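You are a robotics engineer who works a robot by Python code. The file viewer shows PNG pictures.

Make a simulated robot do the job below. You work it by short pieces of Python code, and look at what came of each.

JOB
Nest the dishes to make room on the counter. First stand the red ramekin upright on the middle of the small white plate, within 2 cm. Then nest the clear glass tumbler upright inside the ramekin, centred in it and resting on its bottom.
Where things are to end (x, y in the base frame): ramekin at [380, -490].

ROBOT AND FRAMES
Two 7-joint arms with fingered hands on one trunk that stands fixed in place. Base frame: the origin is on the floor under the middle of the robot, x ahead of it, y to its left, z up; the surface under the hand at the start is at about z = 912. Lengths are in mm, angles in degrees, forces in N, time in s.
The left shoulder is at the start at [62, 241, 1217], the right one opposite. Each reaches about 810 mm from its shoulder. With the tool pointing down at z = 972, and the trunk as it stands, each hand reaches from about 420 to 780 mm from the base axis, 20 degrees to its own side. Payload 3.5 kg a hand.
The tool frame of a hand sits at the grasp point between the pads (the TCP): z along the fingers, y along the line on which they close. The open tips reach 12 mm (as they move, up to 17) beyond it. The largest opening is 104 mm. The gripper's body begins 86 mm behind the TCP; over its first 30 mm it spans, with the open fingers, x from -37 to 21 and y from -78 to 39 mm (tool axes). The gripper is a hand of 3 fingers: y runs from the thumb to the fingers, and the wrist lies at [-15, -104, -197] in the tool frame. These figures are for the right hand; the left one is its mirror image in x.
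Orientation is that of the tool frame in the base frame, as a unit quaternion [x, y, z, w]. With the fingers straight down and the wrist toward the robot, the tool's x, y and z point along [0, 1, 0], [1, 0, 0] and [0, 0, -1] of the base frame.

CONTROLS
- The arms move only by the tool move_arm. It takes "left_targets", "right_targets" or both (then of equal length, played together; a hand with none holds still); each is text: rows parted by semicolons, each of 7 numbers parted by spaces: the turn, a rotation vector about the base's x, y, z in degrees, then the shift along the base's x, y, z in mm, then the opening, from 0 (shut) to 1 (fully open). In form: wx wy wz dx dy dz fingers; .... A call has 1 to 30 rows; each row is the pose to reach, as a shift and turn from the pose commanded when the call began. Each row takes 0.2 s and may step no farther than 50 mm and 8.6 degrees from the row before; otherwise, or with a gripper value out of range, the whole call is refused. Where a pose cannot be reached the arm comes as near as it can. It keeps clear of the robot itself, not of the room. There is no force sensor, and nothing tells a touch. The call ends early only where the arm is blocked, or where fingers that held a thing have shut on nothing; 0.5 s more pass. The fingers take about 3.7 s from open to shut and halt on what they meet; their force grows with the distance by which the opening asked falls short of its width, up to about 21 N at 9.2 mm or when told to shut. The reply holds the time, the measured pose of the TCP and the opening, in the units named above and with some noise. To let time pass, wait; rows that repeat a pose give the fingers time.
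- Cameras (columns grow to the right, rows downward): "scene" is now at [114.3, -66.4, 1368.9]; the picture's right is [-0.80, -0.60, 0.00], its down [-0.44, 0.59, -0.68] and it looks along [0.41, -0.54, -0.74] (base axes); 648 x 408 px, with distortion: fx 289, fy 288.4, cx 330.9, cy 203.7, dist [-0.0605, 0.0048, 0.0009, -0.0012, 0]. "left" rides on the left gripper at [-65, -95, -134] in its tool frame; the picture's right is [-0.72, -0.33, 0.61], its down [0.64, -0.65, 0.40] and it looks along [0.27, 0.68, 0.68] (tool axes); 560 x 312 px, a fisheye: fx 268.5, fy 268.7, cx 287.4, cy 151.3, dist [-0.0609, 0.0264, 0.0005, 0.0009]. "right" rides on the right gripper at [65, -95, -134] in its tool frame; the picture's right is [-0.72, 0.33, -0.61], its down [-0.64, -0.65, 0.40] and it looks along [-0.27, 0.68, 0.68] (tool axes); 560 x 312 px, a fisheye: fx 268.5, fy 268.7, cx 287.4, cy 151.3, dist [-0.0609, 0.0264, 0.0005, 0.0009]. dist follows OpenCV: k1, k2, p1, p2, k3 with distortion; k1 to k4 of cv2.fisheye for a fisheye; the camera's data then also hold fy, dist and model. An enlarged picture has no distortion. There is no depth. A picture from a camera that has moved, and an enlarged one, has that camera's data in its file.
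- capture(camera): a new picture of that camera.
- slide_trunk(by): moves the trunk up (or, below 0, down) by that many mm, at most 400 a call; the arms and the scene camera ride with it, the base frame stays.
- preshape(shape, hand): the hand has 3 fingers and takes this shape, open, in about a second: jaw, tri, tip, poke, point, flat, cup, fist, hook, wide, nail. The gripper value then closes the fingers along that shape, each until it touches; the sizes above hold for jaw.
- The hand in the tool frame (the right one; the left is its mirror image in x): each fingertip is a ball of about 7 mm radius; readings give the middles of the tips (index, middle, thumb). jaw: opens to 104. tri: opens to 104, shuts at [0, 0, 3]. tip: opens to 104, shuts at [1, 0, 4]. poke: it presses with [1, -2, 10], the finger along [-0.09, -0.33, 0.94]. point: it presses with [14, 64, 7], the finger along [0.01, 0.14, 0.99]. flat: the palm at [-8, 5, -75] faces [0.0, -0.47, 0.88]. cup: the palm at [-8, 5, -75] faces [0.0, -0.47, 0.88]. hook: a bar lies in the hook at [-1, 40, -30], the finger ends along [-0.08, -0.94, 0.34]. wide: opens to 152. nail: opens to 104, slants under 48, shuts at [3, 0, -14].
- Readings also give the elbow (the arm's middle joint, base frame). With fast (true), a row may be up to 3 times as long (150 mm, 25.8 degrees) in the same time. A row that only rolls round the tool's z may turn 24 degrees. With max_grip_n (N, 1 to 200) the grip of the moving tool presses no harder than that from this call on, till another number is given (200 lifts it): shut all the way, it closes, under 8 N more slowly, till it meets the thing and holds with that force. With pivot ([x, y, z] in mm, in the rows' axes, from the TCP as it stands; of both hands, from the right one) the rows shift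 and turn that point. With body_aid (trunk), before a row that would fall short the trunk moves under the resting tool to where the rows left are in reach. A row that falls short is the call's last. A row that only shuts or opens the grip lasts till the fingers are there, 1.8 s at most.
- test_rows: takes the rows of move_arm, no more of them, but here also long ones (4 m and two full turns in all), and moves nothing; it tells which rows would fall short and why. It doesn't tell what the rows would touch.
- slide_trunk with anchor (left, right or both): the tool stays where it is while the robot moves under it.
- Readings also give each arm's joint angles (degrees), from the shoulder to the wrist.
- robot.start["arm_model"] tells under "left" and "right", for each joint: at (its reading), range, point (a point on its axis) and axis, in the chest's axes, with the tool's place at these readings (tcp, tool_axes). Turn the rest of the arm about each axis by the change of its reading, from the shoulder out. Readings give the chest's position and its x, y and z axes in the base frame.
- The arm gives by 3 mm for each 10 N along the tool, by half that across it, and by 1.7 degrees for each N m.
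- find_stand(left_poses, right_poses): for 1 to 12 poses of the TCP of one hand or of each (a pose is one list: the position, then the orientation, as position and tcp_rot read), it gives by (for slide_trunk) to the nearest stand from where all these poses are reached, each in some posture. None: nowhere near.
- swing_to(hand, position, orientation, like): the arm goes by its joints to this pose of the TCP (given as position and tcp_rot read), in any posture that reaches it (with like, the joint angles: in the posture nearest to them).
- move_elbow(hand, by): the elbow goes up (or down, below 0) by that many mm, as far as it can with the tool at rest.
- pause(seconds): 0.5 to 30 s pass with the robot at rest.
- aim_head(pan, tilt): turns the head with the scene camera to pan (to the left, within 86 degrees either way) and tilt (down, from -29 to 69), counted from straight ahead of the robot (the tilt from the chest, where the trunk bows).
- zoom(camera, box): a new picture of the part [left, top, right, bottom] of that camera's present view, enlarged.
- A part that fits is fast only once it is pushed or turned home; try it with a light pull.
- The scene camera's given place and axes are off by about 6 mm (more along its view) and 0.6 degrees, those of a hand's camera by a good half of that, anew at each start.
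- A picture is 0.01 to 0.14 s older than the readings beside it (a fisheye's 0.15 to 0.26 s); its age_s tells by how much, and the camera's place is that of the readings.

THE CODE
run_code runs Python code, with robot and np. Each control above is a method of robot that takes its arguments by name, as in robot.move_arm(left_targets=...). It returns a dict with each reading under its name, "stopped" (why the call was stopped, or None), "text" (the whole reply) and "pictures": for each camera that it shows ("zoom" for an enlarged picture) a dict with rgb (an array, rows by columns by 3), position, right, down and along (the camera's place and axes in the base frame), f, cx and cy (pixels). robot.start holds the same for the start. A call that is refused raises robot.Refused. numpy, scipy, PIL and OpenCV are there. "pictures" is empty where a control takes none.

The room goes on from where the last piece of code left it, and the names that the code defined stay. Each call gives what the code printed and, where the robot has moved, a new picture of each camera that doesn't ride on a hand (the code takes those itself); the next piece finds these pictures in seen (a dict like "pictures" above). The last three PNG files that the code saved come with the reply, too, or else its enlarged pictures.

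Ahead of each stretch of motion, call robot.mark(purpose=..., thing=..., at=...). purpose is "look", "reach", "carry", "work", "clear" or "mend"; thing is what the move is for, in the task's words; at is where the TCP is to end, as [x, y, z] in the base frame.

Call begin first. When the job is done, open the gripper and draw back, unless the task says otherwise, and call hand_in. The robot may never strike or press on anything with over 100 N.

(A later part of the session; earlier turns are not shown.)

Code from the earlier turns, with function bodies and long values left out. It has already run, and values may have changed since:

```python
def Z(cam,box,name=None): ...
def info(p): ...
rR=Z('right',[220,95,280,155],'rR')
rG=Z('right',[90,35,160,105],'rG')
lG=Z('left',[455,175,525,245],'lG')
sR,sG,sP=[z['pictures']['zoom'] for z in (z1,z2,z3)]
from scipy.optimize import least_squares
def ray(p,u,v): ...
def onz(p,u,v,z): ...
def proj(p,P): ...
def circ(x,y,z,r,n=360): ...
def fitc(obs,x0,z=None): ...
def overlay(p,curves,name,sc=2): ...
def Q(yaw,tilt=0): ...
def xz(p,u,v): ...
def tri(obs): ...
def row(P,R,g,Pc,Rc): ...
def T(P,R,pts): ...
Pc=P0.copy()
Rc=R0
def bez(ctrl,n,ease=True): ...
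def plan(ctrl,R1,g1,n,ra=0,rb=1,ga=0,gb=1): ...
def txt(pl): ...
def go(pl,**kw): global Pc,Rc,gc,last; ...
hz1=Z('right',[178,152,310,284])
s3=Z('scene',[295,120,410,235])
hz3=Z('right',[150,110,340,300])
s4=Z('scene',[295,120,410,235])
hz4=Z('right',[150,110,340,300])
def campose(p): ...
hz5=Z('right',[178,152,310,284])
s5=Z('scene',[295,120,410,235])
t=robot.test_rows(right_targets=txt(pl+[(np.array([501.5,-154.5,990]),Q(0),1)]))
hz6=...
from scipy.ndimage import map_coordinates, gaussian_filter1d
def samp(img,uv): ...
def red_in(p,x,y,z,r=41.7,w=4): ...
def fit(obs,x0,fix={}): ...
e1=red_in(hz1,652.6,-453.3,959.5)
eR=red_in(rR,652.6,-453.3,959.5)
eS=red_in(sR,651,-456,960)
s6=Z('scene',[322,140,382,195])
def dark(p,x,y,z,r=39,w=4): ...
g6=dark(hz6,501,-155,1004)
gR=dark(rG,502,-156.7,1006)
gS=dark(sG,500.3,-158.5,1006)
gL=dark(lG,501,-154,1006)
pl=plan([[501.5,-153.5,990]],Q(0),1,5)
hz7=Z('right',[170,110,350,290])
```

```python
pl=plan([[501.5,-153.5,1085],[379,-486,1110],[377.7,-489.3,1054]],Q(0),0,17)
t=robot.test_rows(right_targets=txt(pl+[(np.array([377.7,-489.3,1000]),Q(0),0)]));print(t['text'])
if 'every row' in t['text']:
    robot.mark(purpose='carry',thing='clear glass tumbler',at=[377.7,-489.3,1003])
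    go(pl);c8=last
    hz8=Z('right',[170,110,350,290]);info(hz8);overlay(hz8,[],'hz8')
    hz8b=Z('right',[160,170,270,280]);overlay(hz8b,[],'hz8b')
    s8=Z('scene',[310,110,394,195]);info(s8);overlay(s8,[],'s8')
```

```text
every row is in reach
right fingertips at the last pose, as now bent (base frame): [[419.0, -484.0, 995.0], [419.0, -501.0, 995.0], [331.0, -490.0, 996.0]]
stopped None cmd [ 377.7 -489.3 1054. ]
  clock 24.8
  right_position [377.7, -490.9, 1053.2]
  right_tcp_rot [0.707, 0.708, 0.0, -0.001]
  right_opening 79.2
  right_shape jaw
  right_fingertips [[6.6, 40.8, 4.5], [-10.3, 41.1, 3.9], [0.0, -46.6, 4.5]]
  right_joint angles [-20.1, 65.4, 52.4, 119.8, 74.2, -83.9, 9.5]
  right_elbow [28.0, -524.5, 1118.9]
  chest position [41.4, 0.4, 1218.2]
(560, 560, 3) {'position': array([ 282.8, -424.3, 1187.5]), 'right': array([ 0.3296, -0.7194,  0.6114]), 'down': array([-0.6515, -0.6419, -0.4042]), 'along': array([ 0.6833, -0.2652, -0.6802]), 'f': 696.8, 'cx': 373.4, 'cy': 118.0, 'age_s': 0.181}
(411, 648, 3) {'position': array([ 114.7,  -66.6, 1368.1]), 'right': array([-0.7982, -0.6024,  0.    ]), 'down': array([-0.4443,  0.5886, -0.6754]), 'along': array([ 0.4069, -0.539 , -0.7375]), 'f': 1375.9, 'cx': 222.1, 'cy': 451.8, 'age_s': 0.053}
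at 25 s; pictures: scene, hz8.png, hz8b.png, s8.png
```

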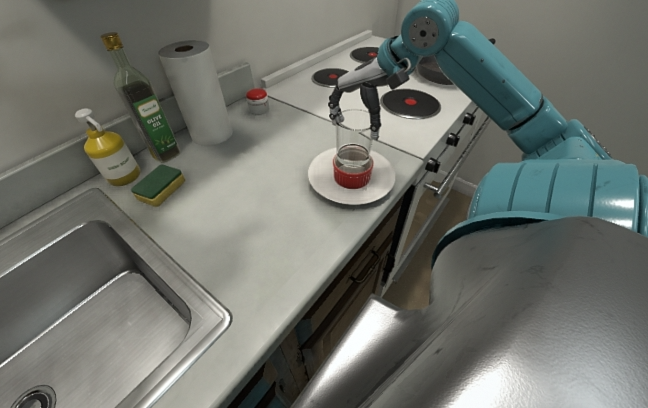

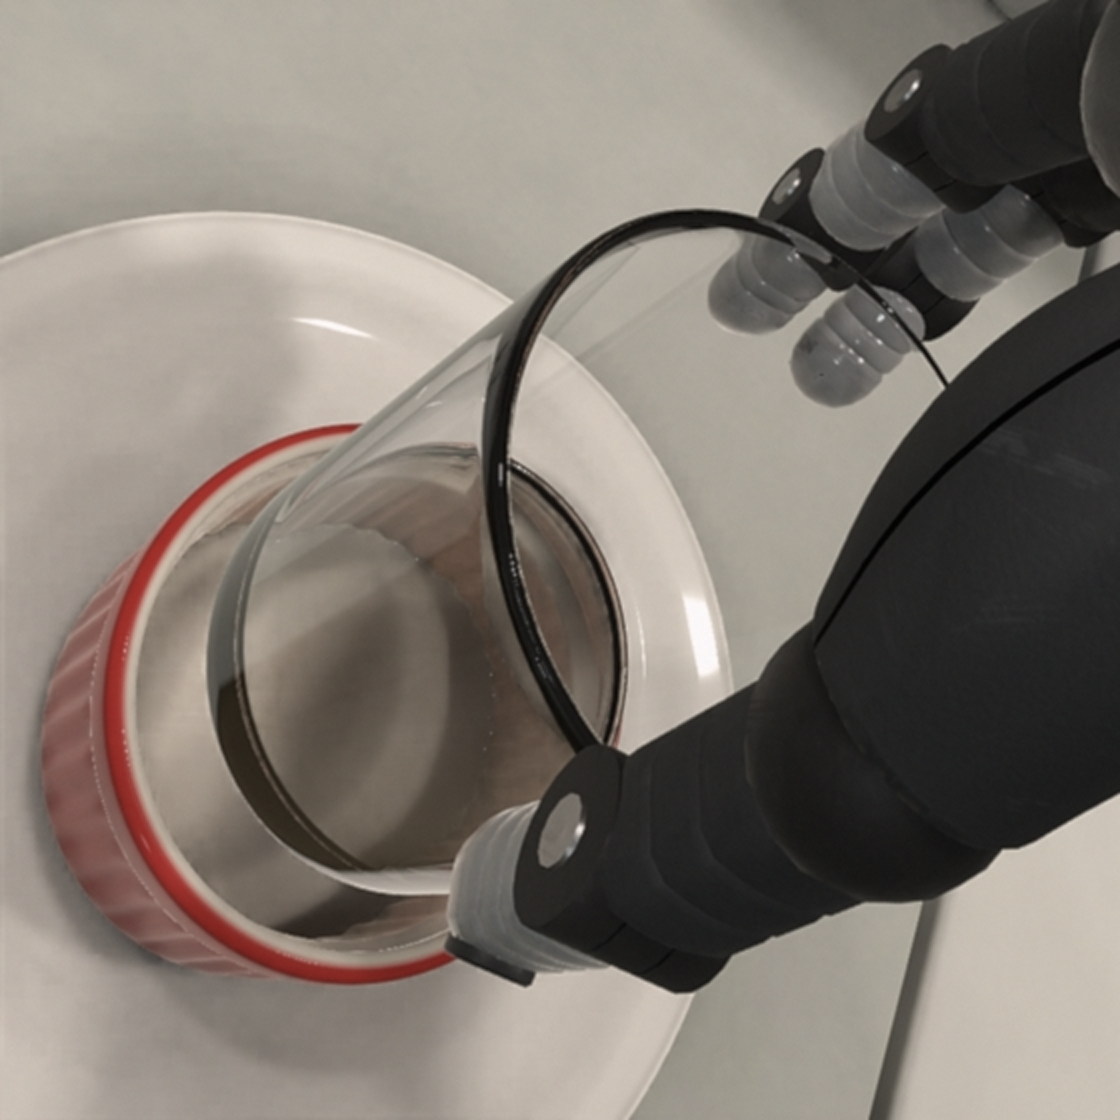

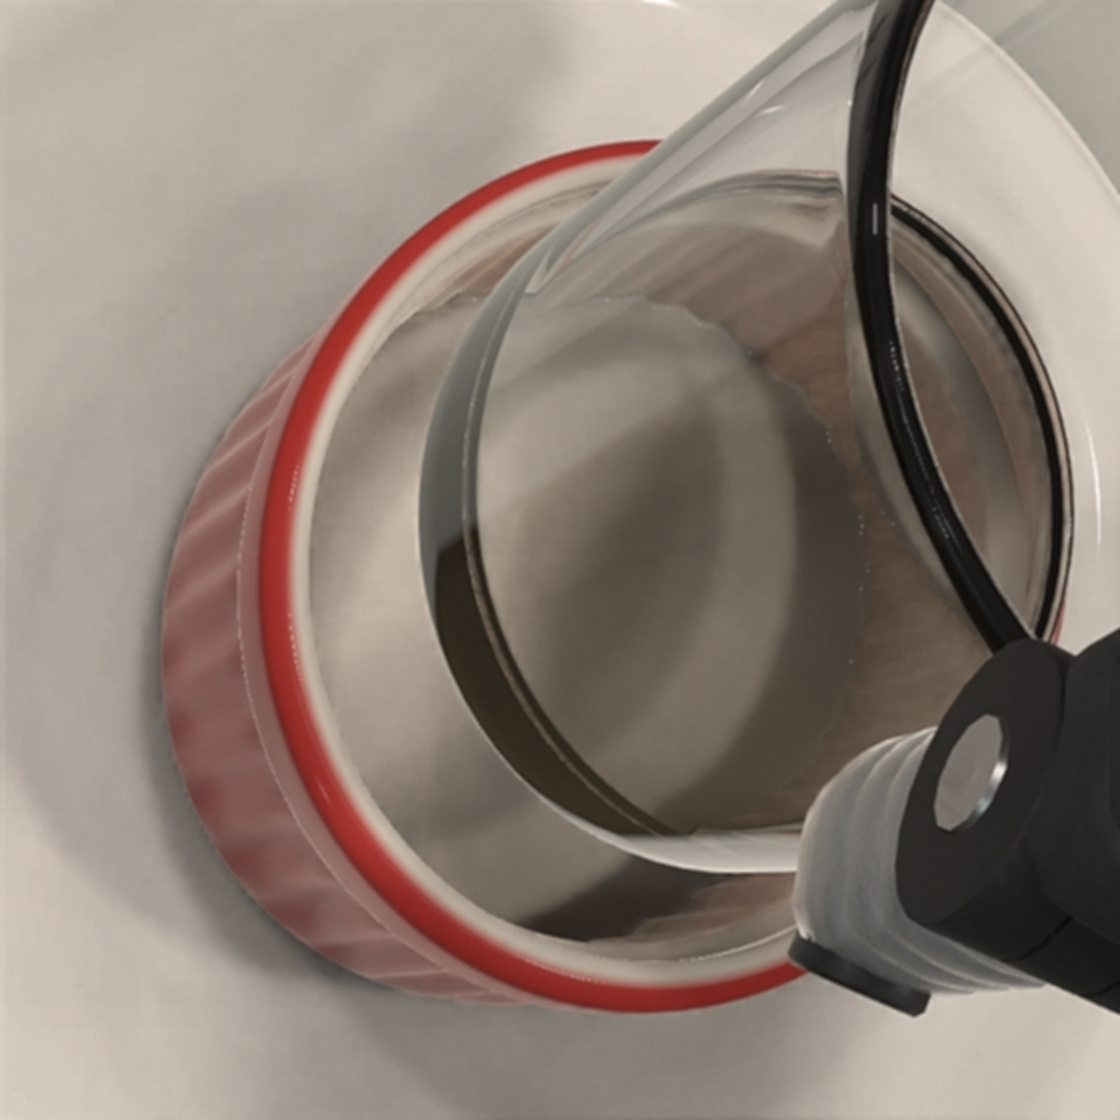

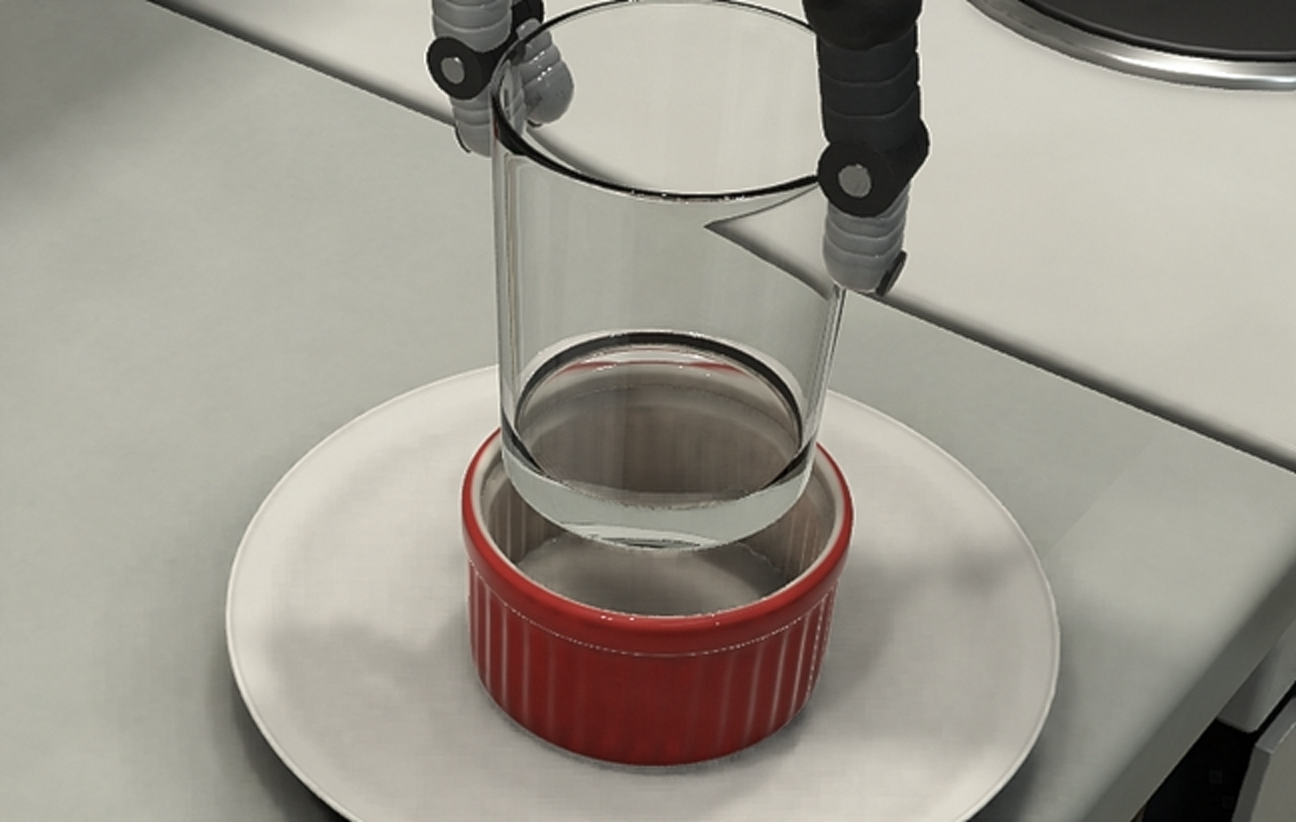

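```python
def px(l): return (np.array(l,float)+0.5)/2-0.5
for z in (965,966,967):
  for n,p in(('hz8b',hz8b),('s8',s8)):
    e=red_in(p,375,-491,z,w=5);print(z,n,fit([(p,e)],[376,-490,z,41.7],{2:z}))
bh=px([(419,520),(424,450),(440,390),(470,325),(428,600),(450,668),(490,740),(540,795),(600,838),(660,863)])
bs=px([(512,485),(540,514),(590,539),(660,551),(720,545),(770,526),(800,497)])
b7=px([(219,665),(226,600),(250,545),(228,740),(260,810),(310,862),(370,889)])
print('on counter',fit([(hz7,b7)],[500,-155,914,35],{2:914}),fit([(hz7,dark(hz7,500,-154,1004))],[500,-155,1004,38.8],{2:1004}))
for z in (976,977.5,979):
    print(z,'base hand',fit([(hz8b,bh)],[376,-490,z,35],{2:z}),'scene',fit([(s8,bs)],[376,-490,z,35],{2:z}))
g8=dark(hz8,375,-491,1067.5)
ts=px([(497,100),(520,145),(580,178),(660,195),(740,195),(810,181),(540,28),(600,5),(790,22)])
for z in (1066.5,1067.5,1068.5):
    print(z,'top hand',fit([(hz8,g8)],[376,-490,z,38.8],{2:z}),'scene',fit([(s8,ts)],[376,-490,z,38.8],{2:z}))
fl=px([(440,272),(520,260),(610,283),(685,330),(750,395),(795,470),(816,560),(817,640),(803,708)])
for z in (922,924,926,928): print('floor',fit([(hz5,fl)],[376,-490,z,37],{2:z}))
```

```text
965 hz8b (array([ 373.42, -490.2 ,  965.  ,   42.46]), np.float64(0.05), 45)
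965 s8 (array([ 375.19, -492.73,  965.  ,   42.88]), np.float64(0.05), 56)
966 hz8b (array([ 373.02, -489.91,  966.  ,   42.28]), np.float64(0.07), 45)
966 s8 (array([ 374.55, -491.66,  966.  ,   42.77]), np.float64(0.06), 56)
967 hz8b (array([ 372.58, -489.57,  967.  ,   42.05]), np.float64(0.06), 44)
967 s8 (array([ 373.9 , -490.59,  967.  ,   42.66]), np.float64(0.05), 56)
on counter (array([ 500.81, -153.66,  914.  ,   34.95]), np.float64(0.13), 7) (array([ 499.23, -153.27, 1004.  ,   37.9 ]), np.float64(0.05), 32)
976 base hand (array([ 375.61, -490.19,  976.  ,   35.37]), np.float64(0.01), 10) scene (array([ 376.97, -494.27,  976.  ,   35.53]), np.float64(0.06), 7)
977.5 base hand (array([ 374.95, -489.72,  977.5 ,   35.11]), np.float64(0.01), 10) scene (array([ 375.97, -492.63,  977.5 ,   35.39]), np.float64(0.06), 7)
979 base hand (array([ 374.29, -489.25,  979.  ,   34.86]), np.float64(0.01), 10) scene (array([ 374.96, -491.  ,  979.  ,   35.26]), np.float64(0.06), 7)
1066.5 top hand (array([ 374.3 , -491.33, 1066.5 ,   37.91]), np.float64(0.09), 37) scene (array([ 377.49, -494.64, 1066.5 ,   37.84]), np.float64(0.21), 9)
1067.5 top hand (array([ 373.54, -490.78, 1067.5 ,   37.6 ]), np.float64(0.09), 37) scene (array([ 376.62, -493.22, 1067.5 ,   37.71]), np.float64(0.21), 9)
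1068.5 top hand (array([ 372.79, -490.22, 1068.5 ,   37.28]), np.float64(0.09), 37) scene (array([ 375.75, -491.8 , 1068.5 ,   37.59]), np.float64(0.21), 9)
floor (array([ 377.43, -493.16,  922.  ,   38.97]), np.float64(0.26), 9)
floor (array([ 376.54, -492.47,  924.  ,   38.6 ]), np.float64(0.26), 9)
floor (array([ 375.65, -491.79,  926.  ,   38.22]), np.float64(0.26), 9)
floor (array([ 374.75, -491.1 ,  928.  ,   37.85]), np.float64(0.26), 9)
at 25 s; pictures: none, as the robot has not moved
```

```python
pl=plan([[376.6,-489.2,1052],[376.6,-489.2,1045],[376.6,-489.2,1003.5]],Q(0),0,10)
for p,R,g in pl[1:]: p[:2]=[376.6,-489.2]
go(pl);c9=last
hz9=Z('right',[170,110,350,290]);info(hz9);overlay(hz9,[],'hz9')
s9=Z('scene',[310,110,394,195]);info(s9);overlay(s9,[],'s9')
for n,p in(('hz9',hz9),('s9',s9)):
    e=red_in(p,375,-491,966.5,w=5);print(n,fit([(p,e)],[376,-490,966.5,41.7],{2:966.5}))
g9=dark(hz9,373,-490,1018);print('top',fit([(hz9,g9)],[376,-490,1018,38.8],{3:37.3}))
```

```text
stopped None cmd [ 376.6 -489.2 1003.5]
  clock 27.1
  right_position [377.8, -488.7, 1004.3]
  right_tcp_rot [0.707, 0.708, 0.0, -0.001]
  right_opening 79.2
  right_shape jaw
  right_fingertips [[6.6, 40.8, 4.5], [-10.3, 41.1, 3.9], [0.0, -46.6, 4.5]]
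  right_joint angles [-22.3, 60.2, 47.4, 120.2, 68.9, -78.1, 7.0]
  right_elbow [12.6, -512.6, 1091.4]
  chest position [41.2, 0.8, 1218.3]
(560, 560, 3) {'position': array([ 282.4, -425.2, 1139. ]), 'right': array([ 0.3282, -0.7202,  0.6112]), 'down': array([-0.6522, -0.6408, -0.4048]), 'along': array([ 0.6833, -0.2658, -0.68  ]), 'f': 696.8, 'cx': 373.4, 'cy': 118.0, 'age_s': 0.17}
(411, 648, 3) {'position': array([ 114.4,  -66.2, 1368.2]), 'right': array([-0.7982, -0.6024,  0.    ]), 'down': array([-0.4441,  0.5884, -0.6757]), 'along': array([ 0.407 , -0.5393, -0.7372]), 'f': 1375.9, 'cx': 222.1, 'cy': 451.8, 'age_s': 0.042}
hz9 (array([ 373.65, -490.65,  966.5 ,   42.36]), np.float64(0.02), 37)
s9 (array([ 374.25, -491.46,  966.5 ,   42.77]), np.float64(0.04), 51)
top (array([ 371.15, -490.68, 1021.34,   37.3 ]), np.float64(0.07), 28)
at 27 s; pictures: scene, hz9.png, s9.png
```

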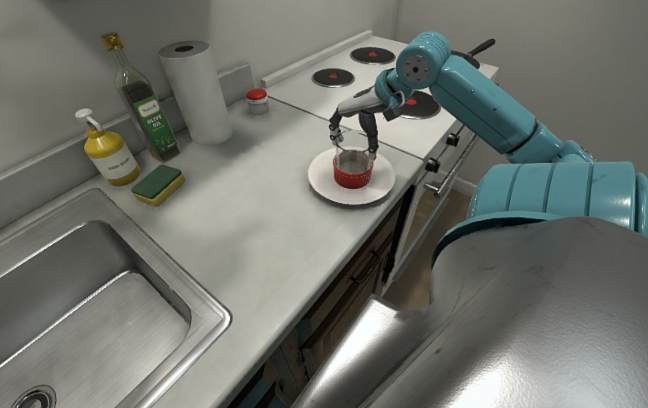

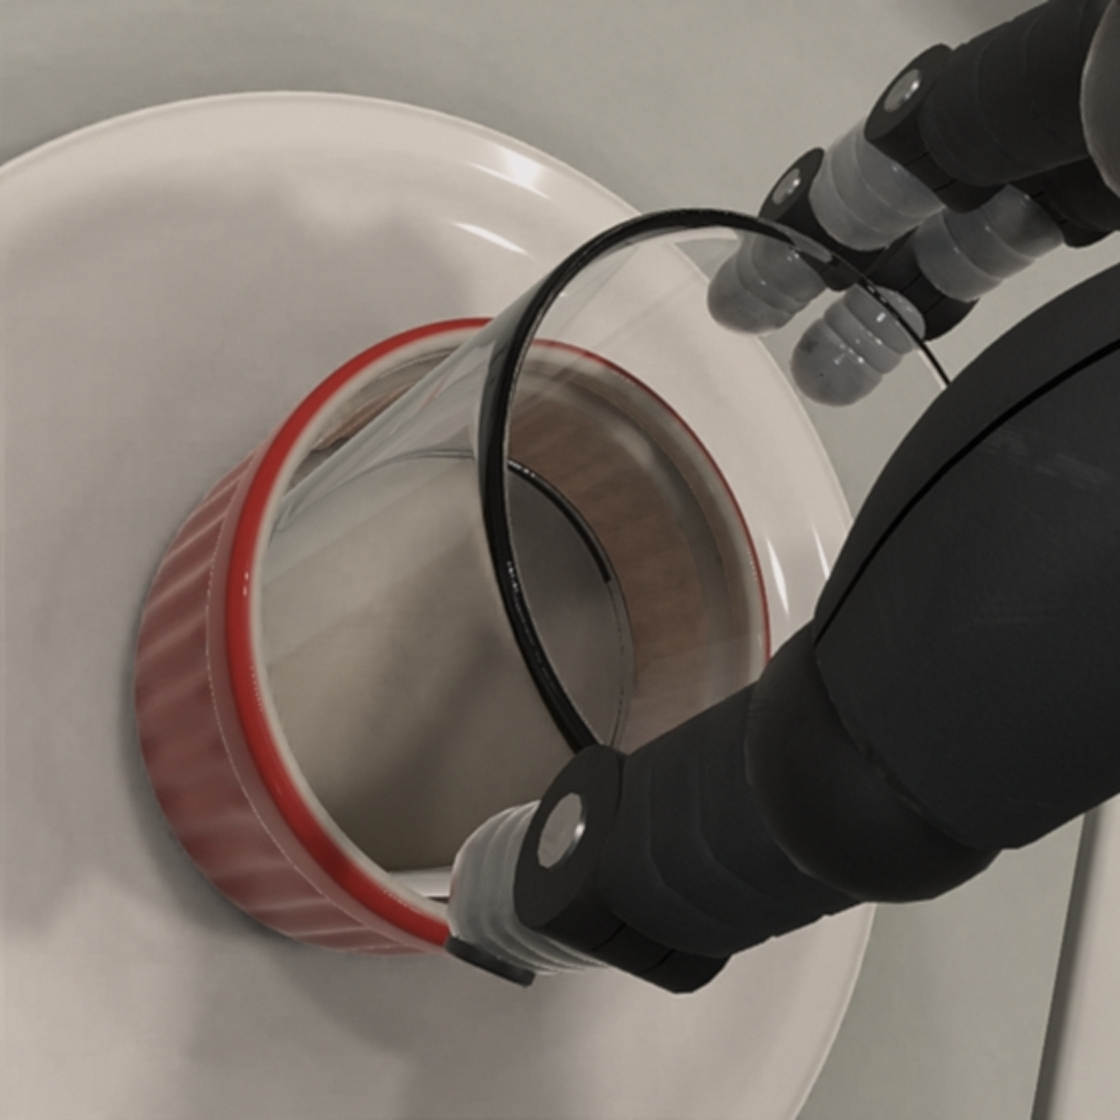

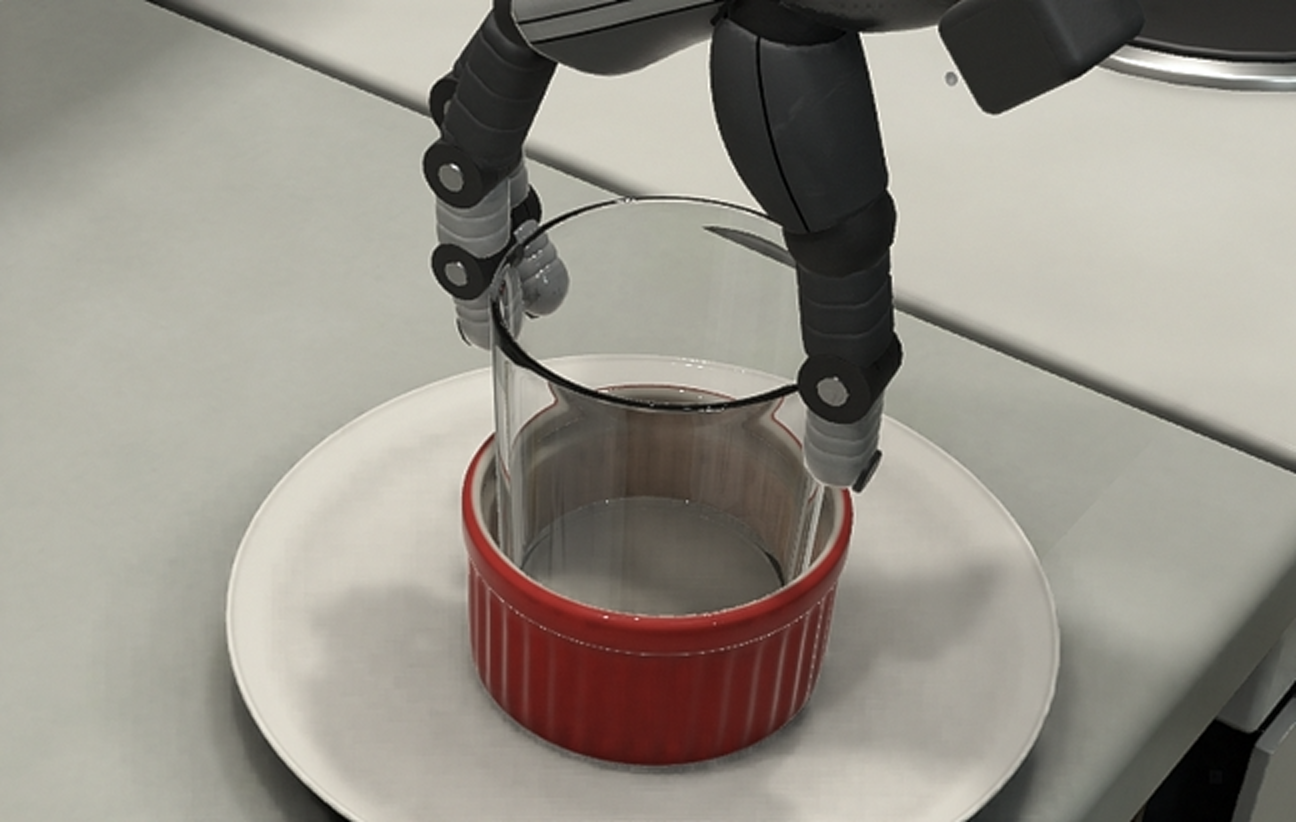

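```python
robot.mark(purpose='clear',thing='clear glass tumbler',at=[365,-486,1140])
pl=[(Pc.copy(),Rc,g) for g in (0.76,0.81,0.93)]+[(p,R,1.0) for p,R,g in plan([[376.6,-489.2,1070],[376.6,-489.2,1100],[365,-486,1140]],Q(0),1,8)]
t=robot.test_rows(right_targets=txt(pl));print(t['text'])
if 'every row' in t['text']:
    go(pl)
    hzA=Z('right',[130,170,250,290]);overlay(hzA,[],'hzA')
    sA=Z('scene',[310,110,394,195]);overlay(sA,[],'sA')
    for n,p in(('hzA',hzA),('sA',sA)):
        e=red_in(p,375,-491,966.5,w=5);print(n,'ramekin',fit([(p,e)],[376,-490,966.5,41.7],{2:966.5}))
    gA=dark(hzA,373,-490,1019,38,5);gB=dark(sA,374,-491,1019,38,5)
    print(len(gA),len(gB))
    for z in (1016,1018,1020):
        print(z,[fit([o],[376,-490,z,38],{2:z}) for o in((hzA,gA),(sA,gB)) if len(o[1])>5])
```

```text
every row is in reach
right fingertips at the last pose, as now bent (base frame): [[406.0, -480.0, 1135.0], [406.0, -497.0, 1135.0], [318.0, -486.0, 1136.0]]
stopped None cmd [ 365. -486. 1140.]
  clock 30.4
  right_position [366.9, -486.9, 1140.1]
  right_tcp_rot [0.707, 0.708, 0.0, -0.001]
  right_opening 98.0
  right_shape jaw
  right_fingertips [[5.7, 57.3, 2.9], [-11.1, 58.8, 3.5], [0.1, -60.2, 1.1]]
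  right_joint angles [-14.9, 73.6, 60.7, 117.5, 83.1, -94.9, 13.0]
  right_elbow [52.6, -534.8, 1154.1]
  chest position [41.2, 0.6, 1218.7]
hzA ramekin (array([ 373.14, -490.1 ,  966.5 ,   41.78]), np.float64(0.23), 66)
sA ramekin (array([ 374.28, -491.26,  966.5 ,   42.73]), np.float64(0.05), 55)
86 78
1016 [(array([ 374.58, -491.95, 1016.  ,   38.65]), np.float64(0.33), 86), (array([ 376.26, -495.6 , 1016.  ,   38.83]), np.float64(0.31), 78)]
1018 [(array([ 373.78, -491.4 , 1018.  ,   38.35]), np.float64(0.32), 86), (array([ 374.78, -493.17, 1018.  ,   38.61]), np.float64(0.31), 78)]
1020 [(array([ 372.98, -490.86, 1020.  ,   38.05]), np.float64(0.32), 86), (array([ 373.29, -490.73, 1020.  ,   38.39]), np.float64(0.31), 78)]
at 32 s; pictures: scene, hzA.png, sA.png
```

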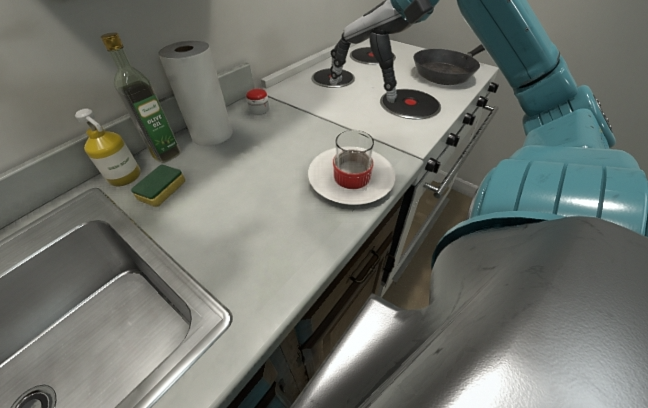

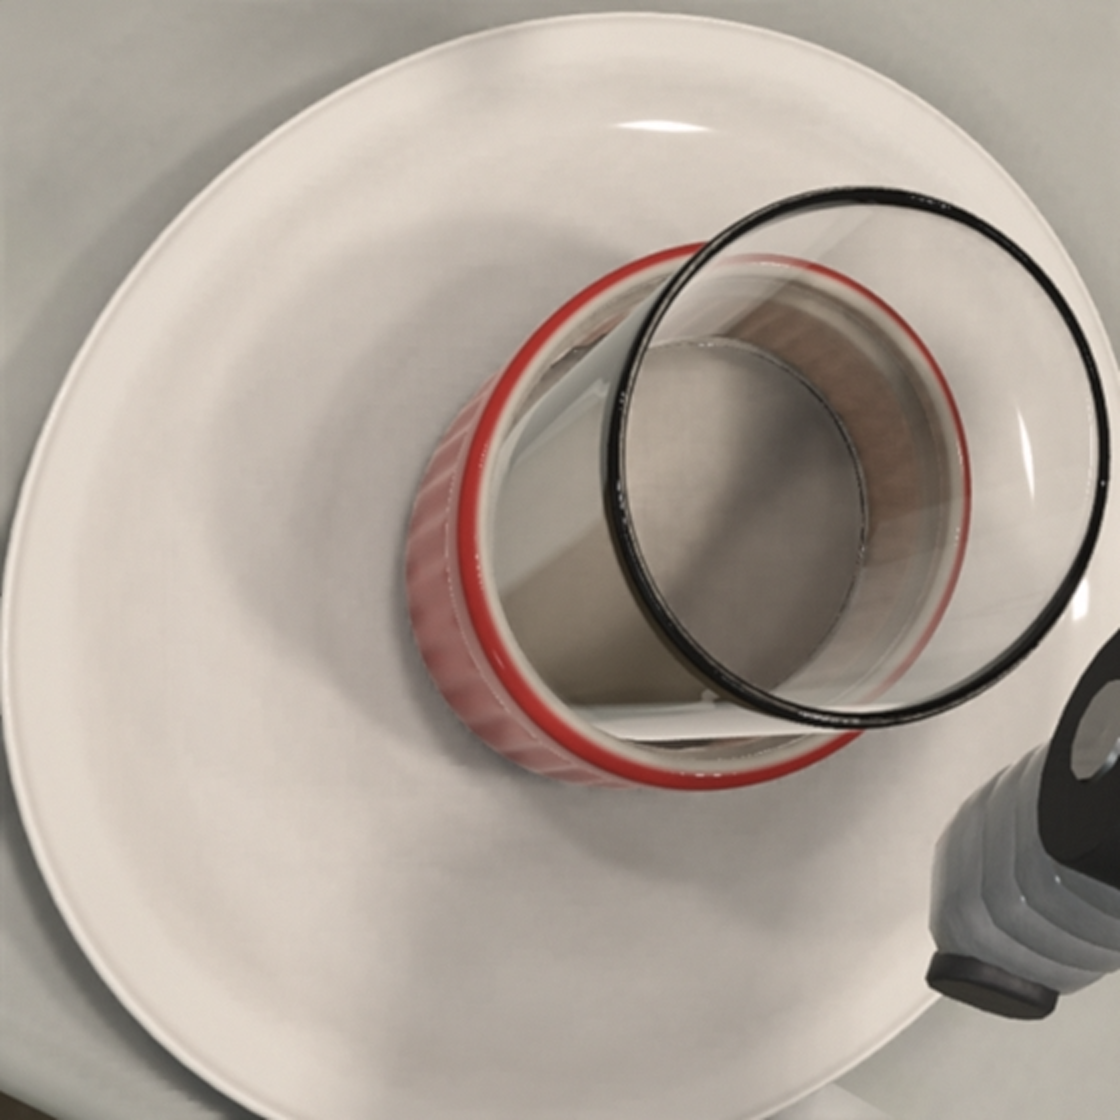

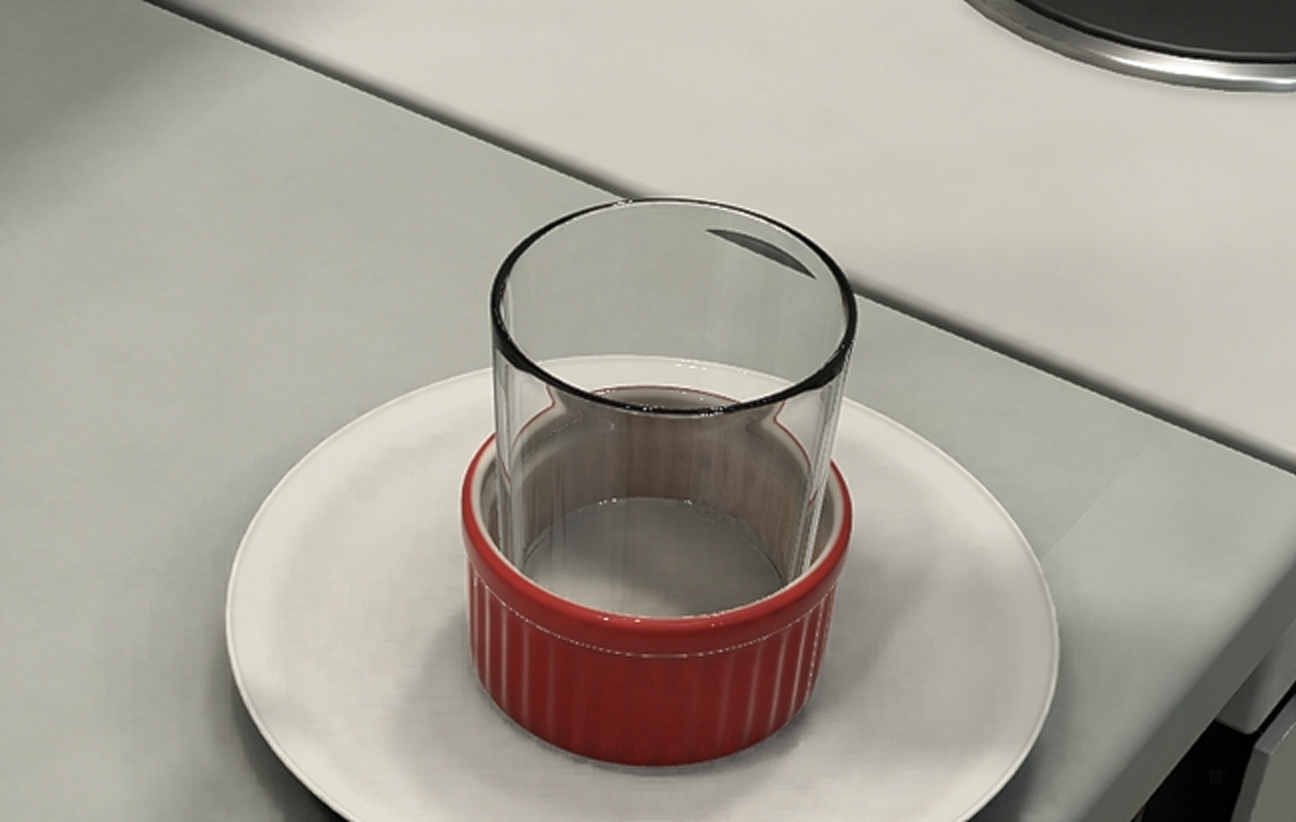

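Request:
hand_in()

```text
Handed in.
```

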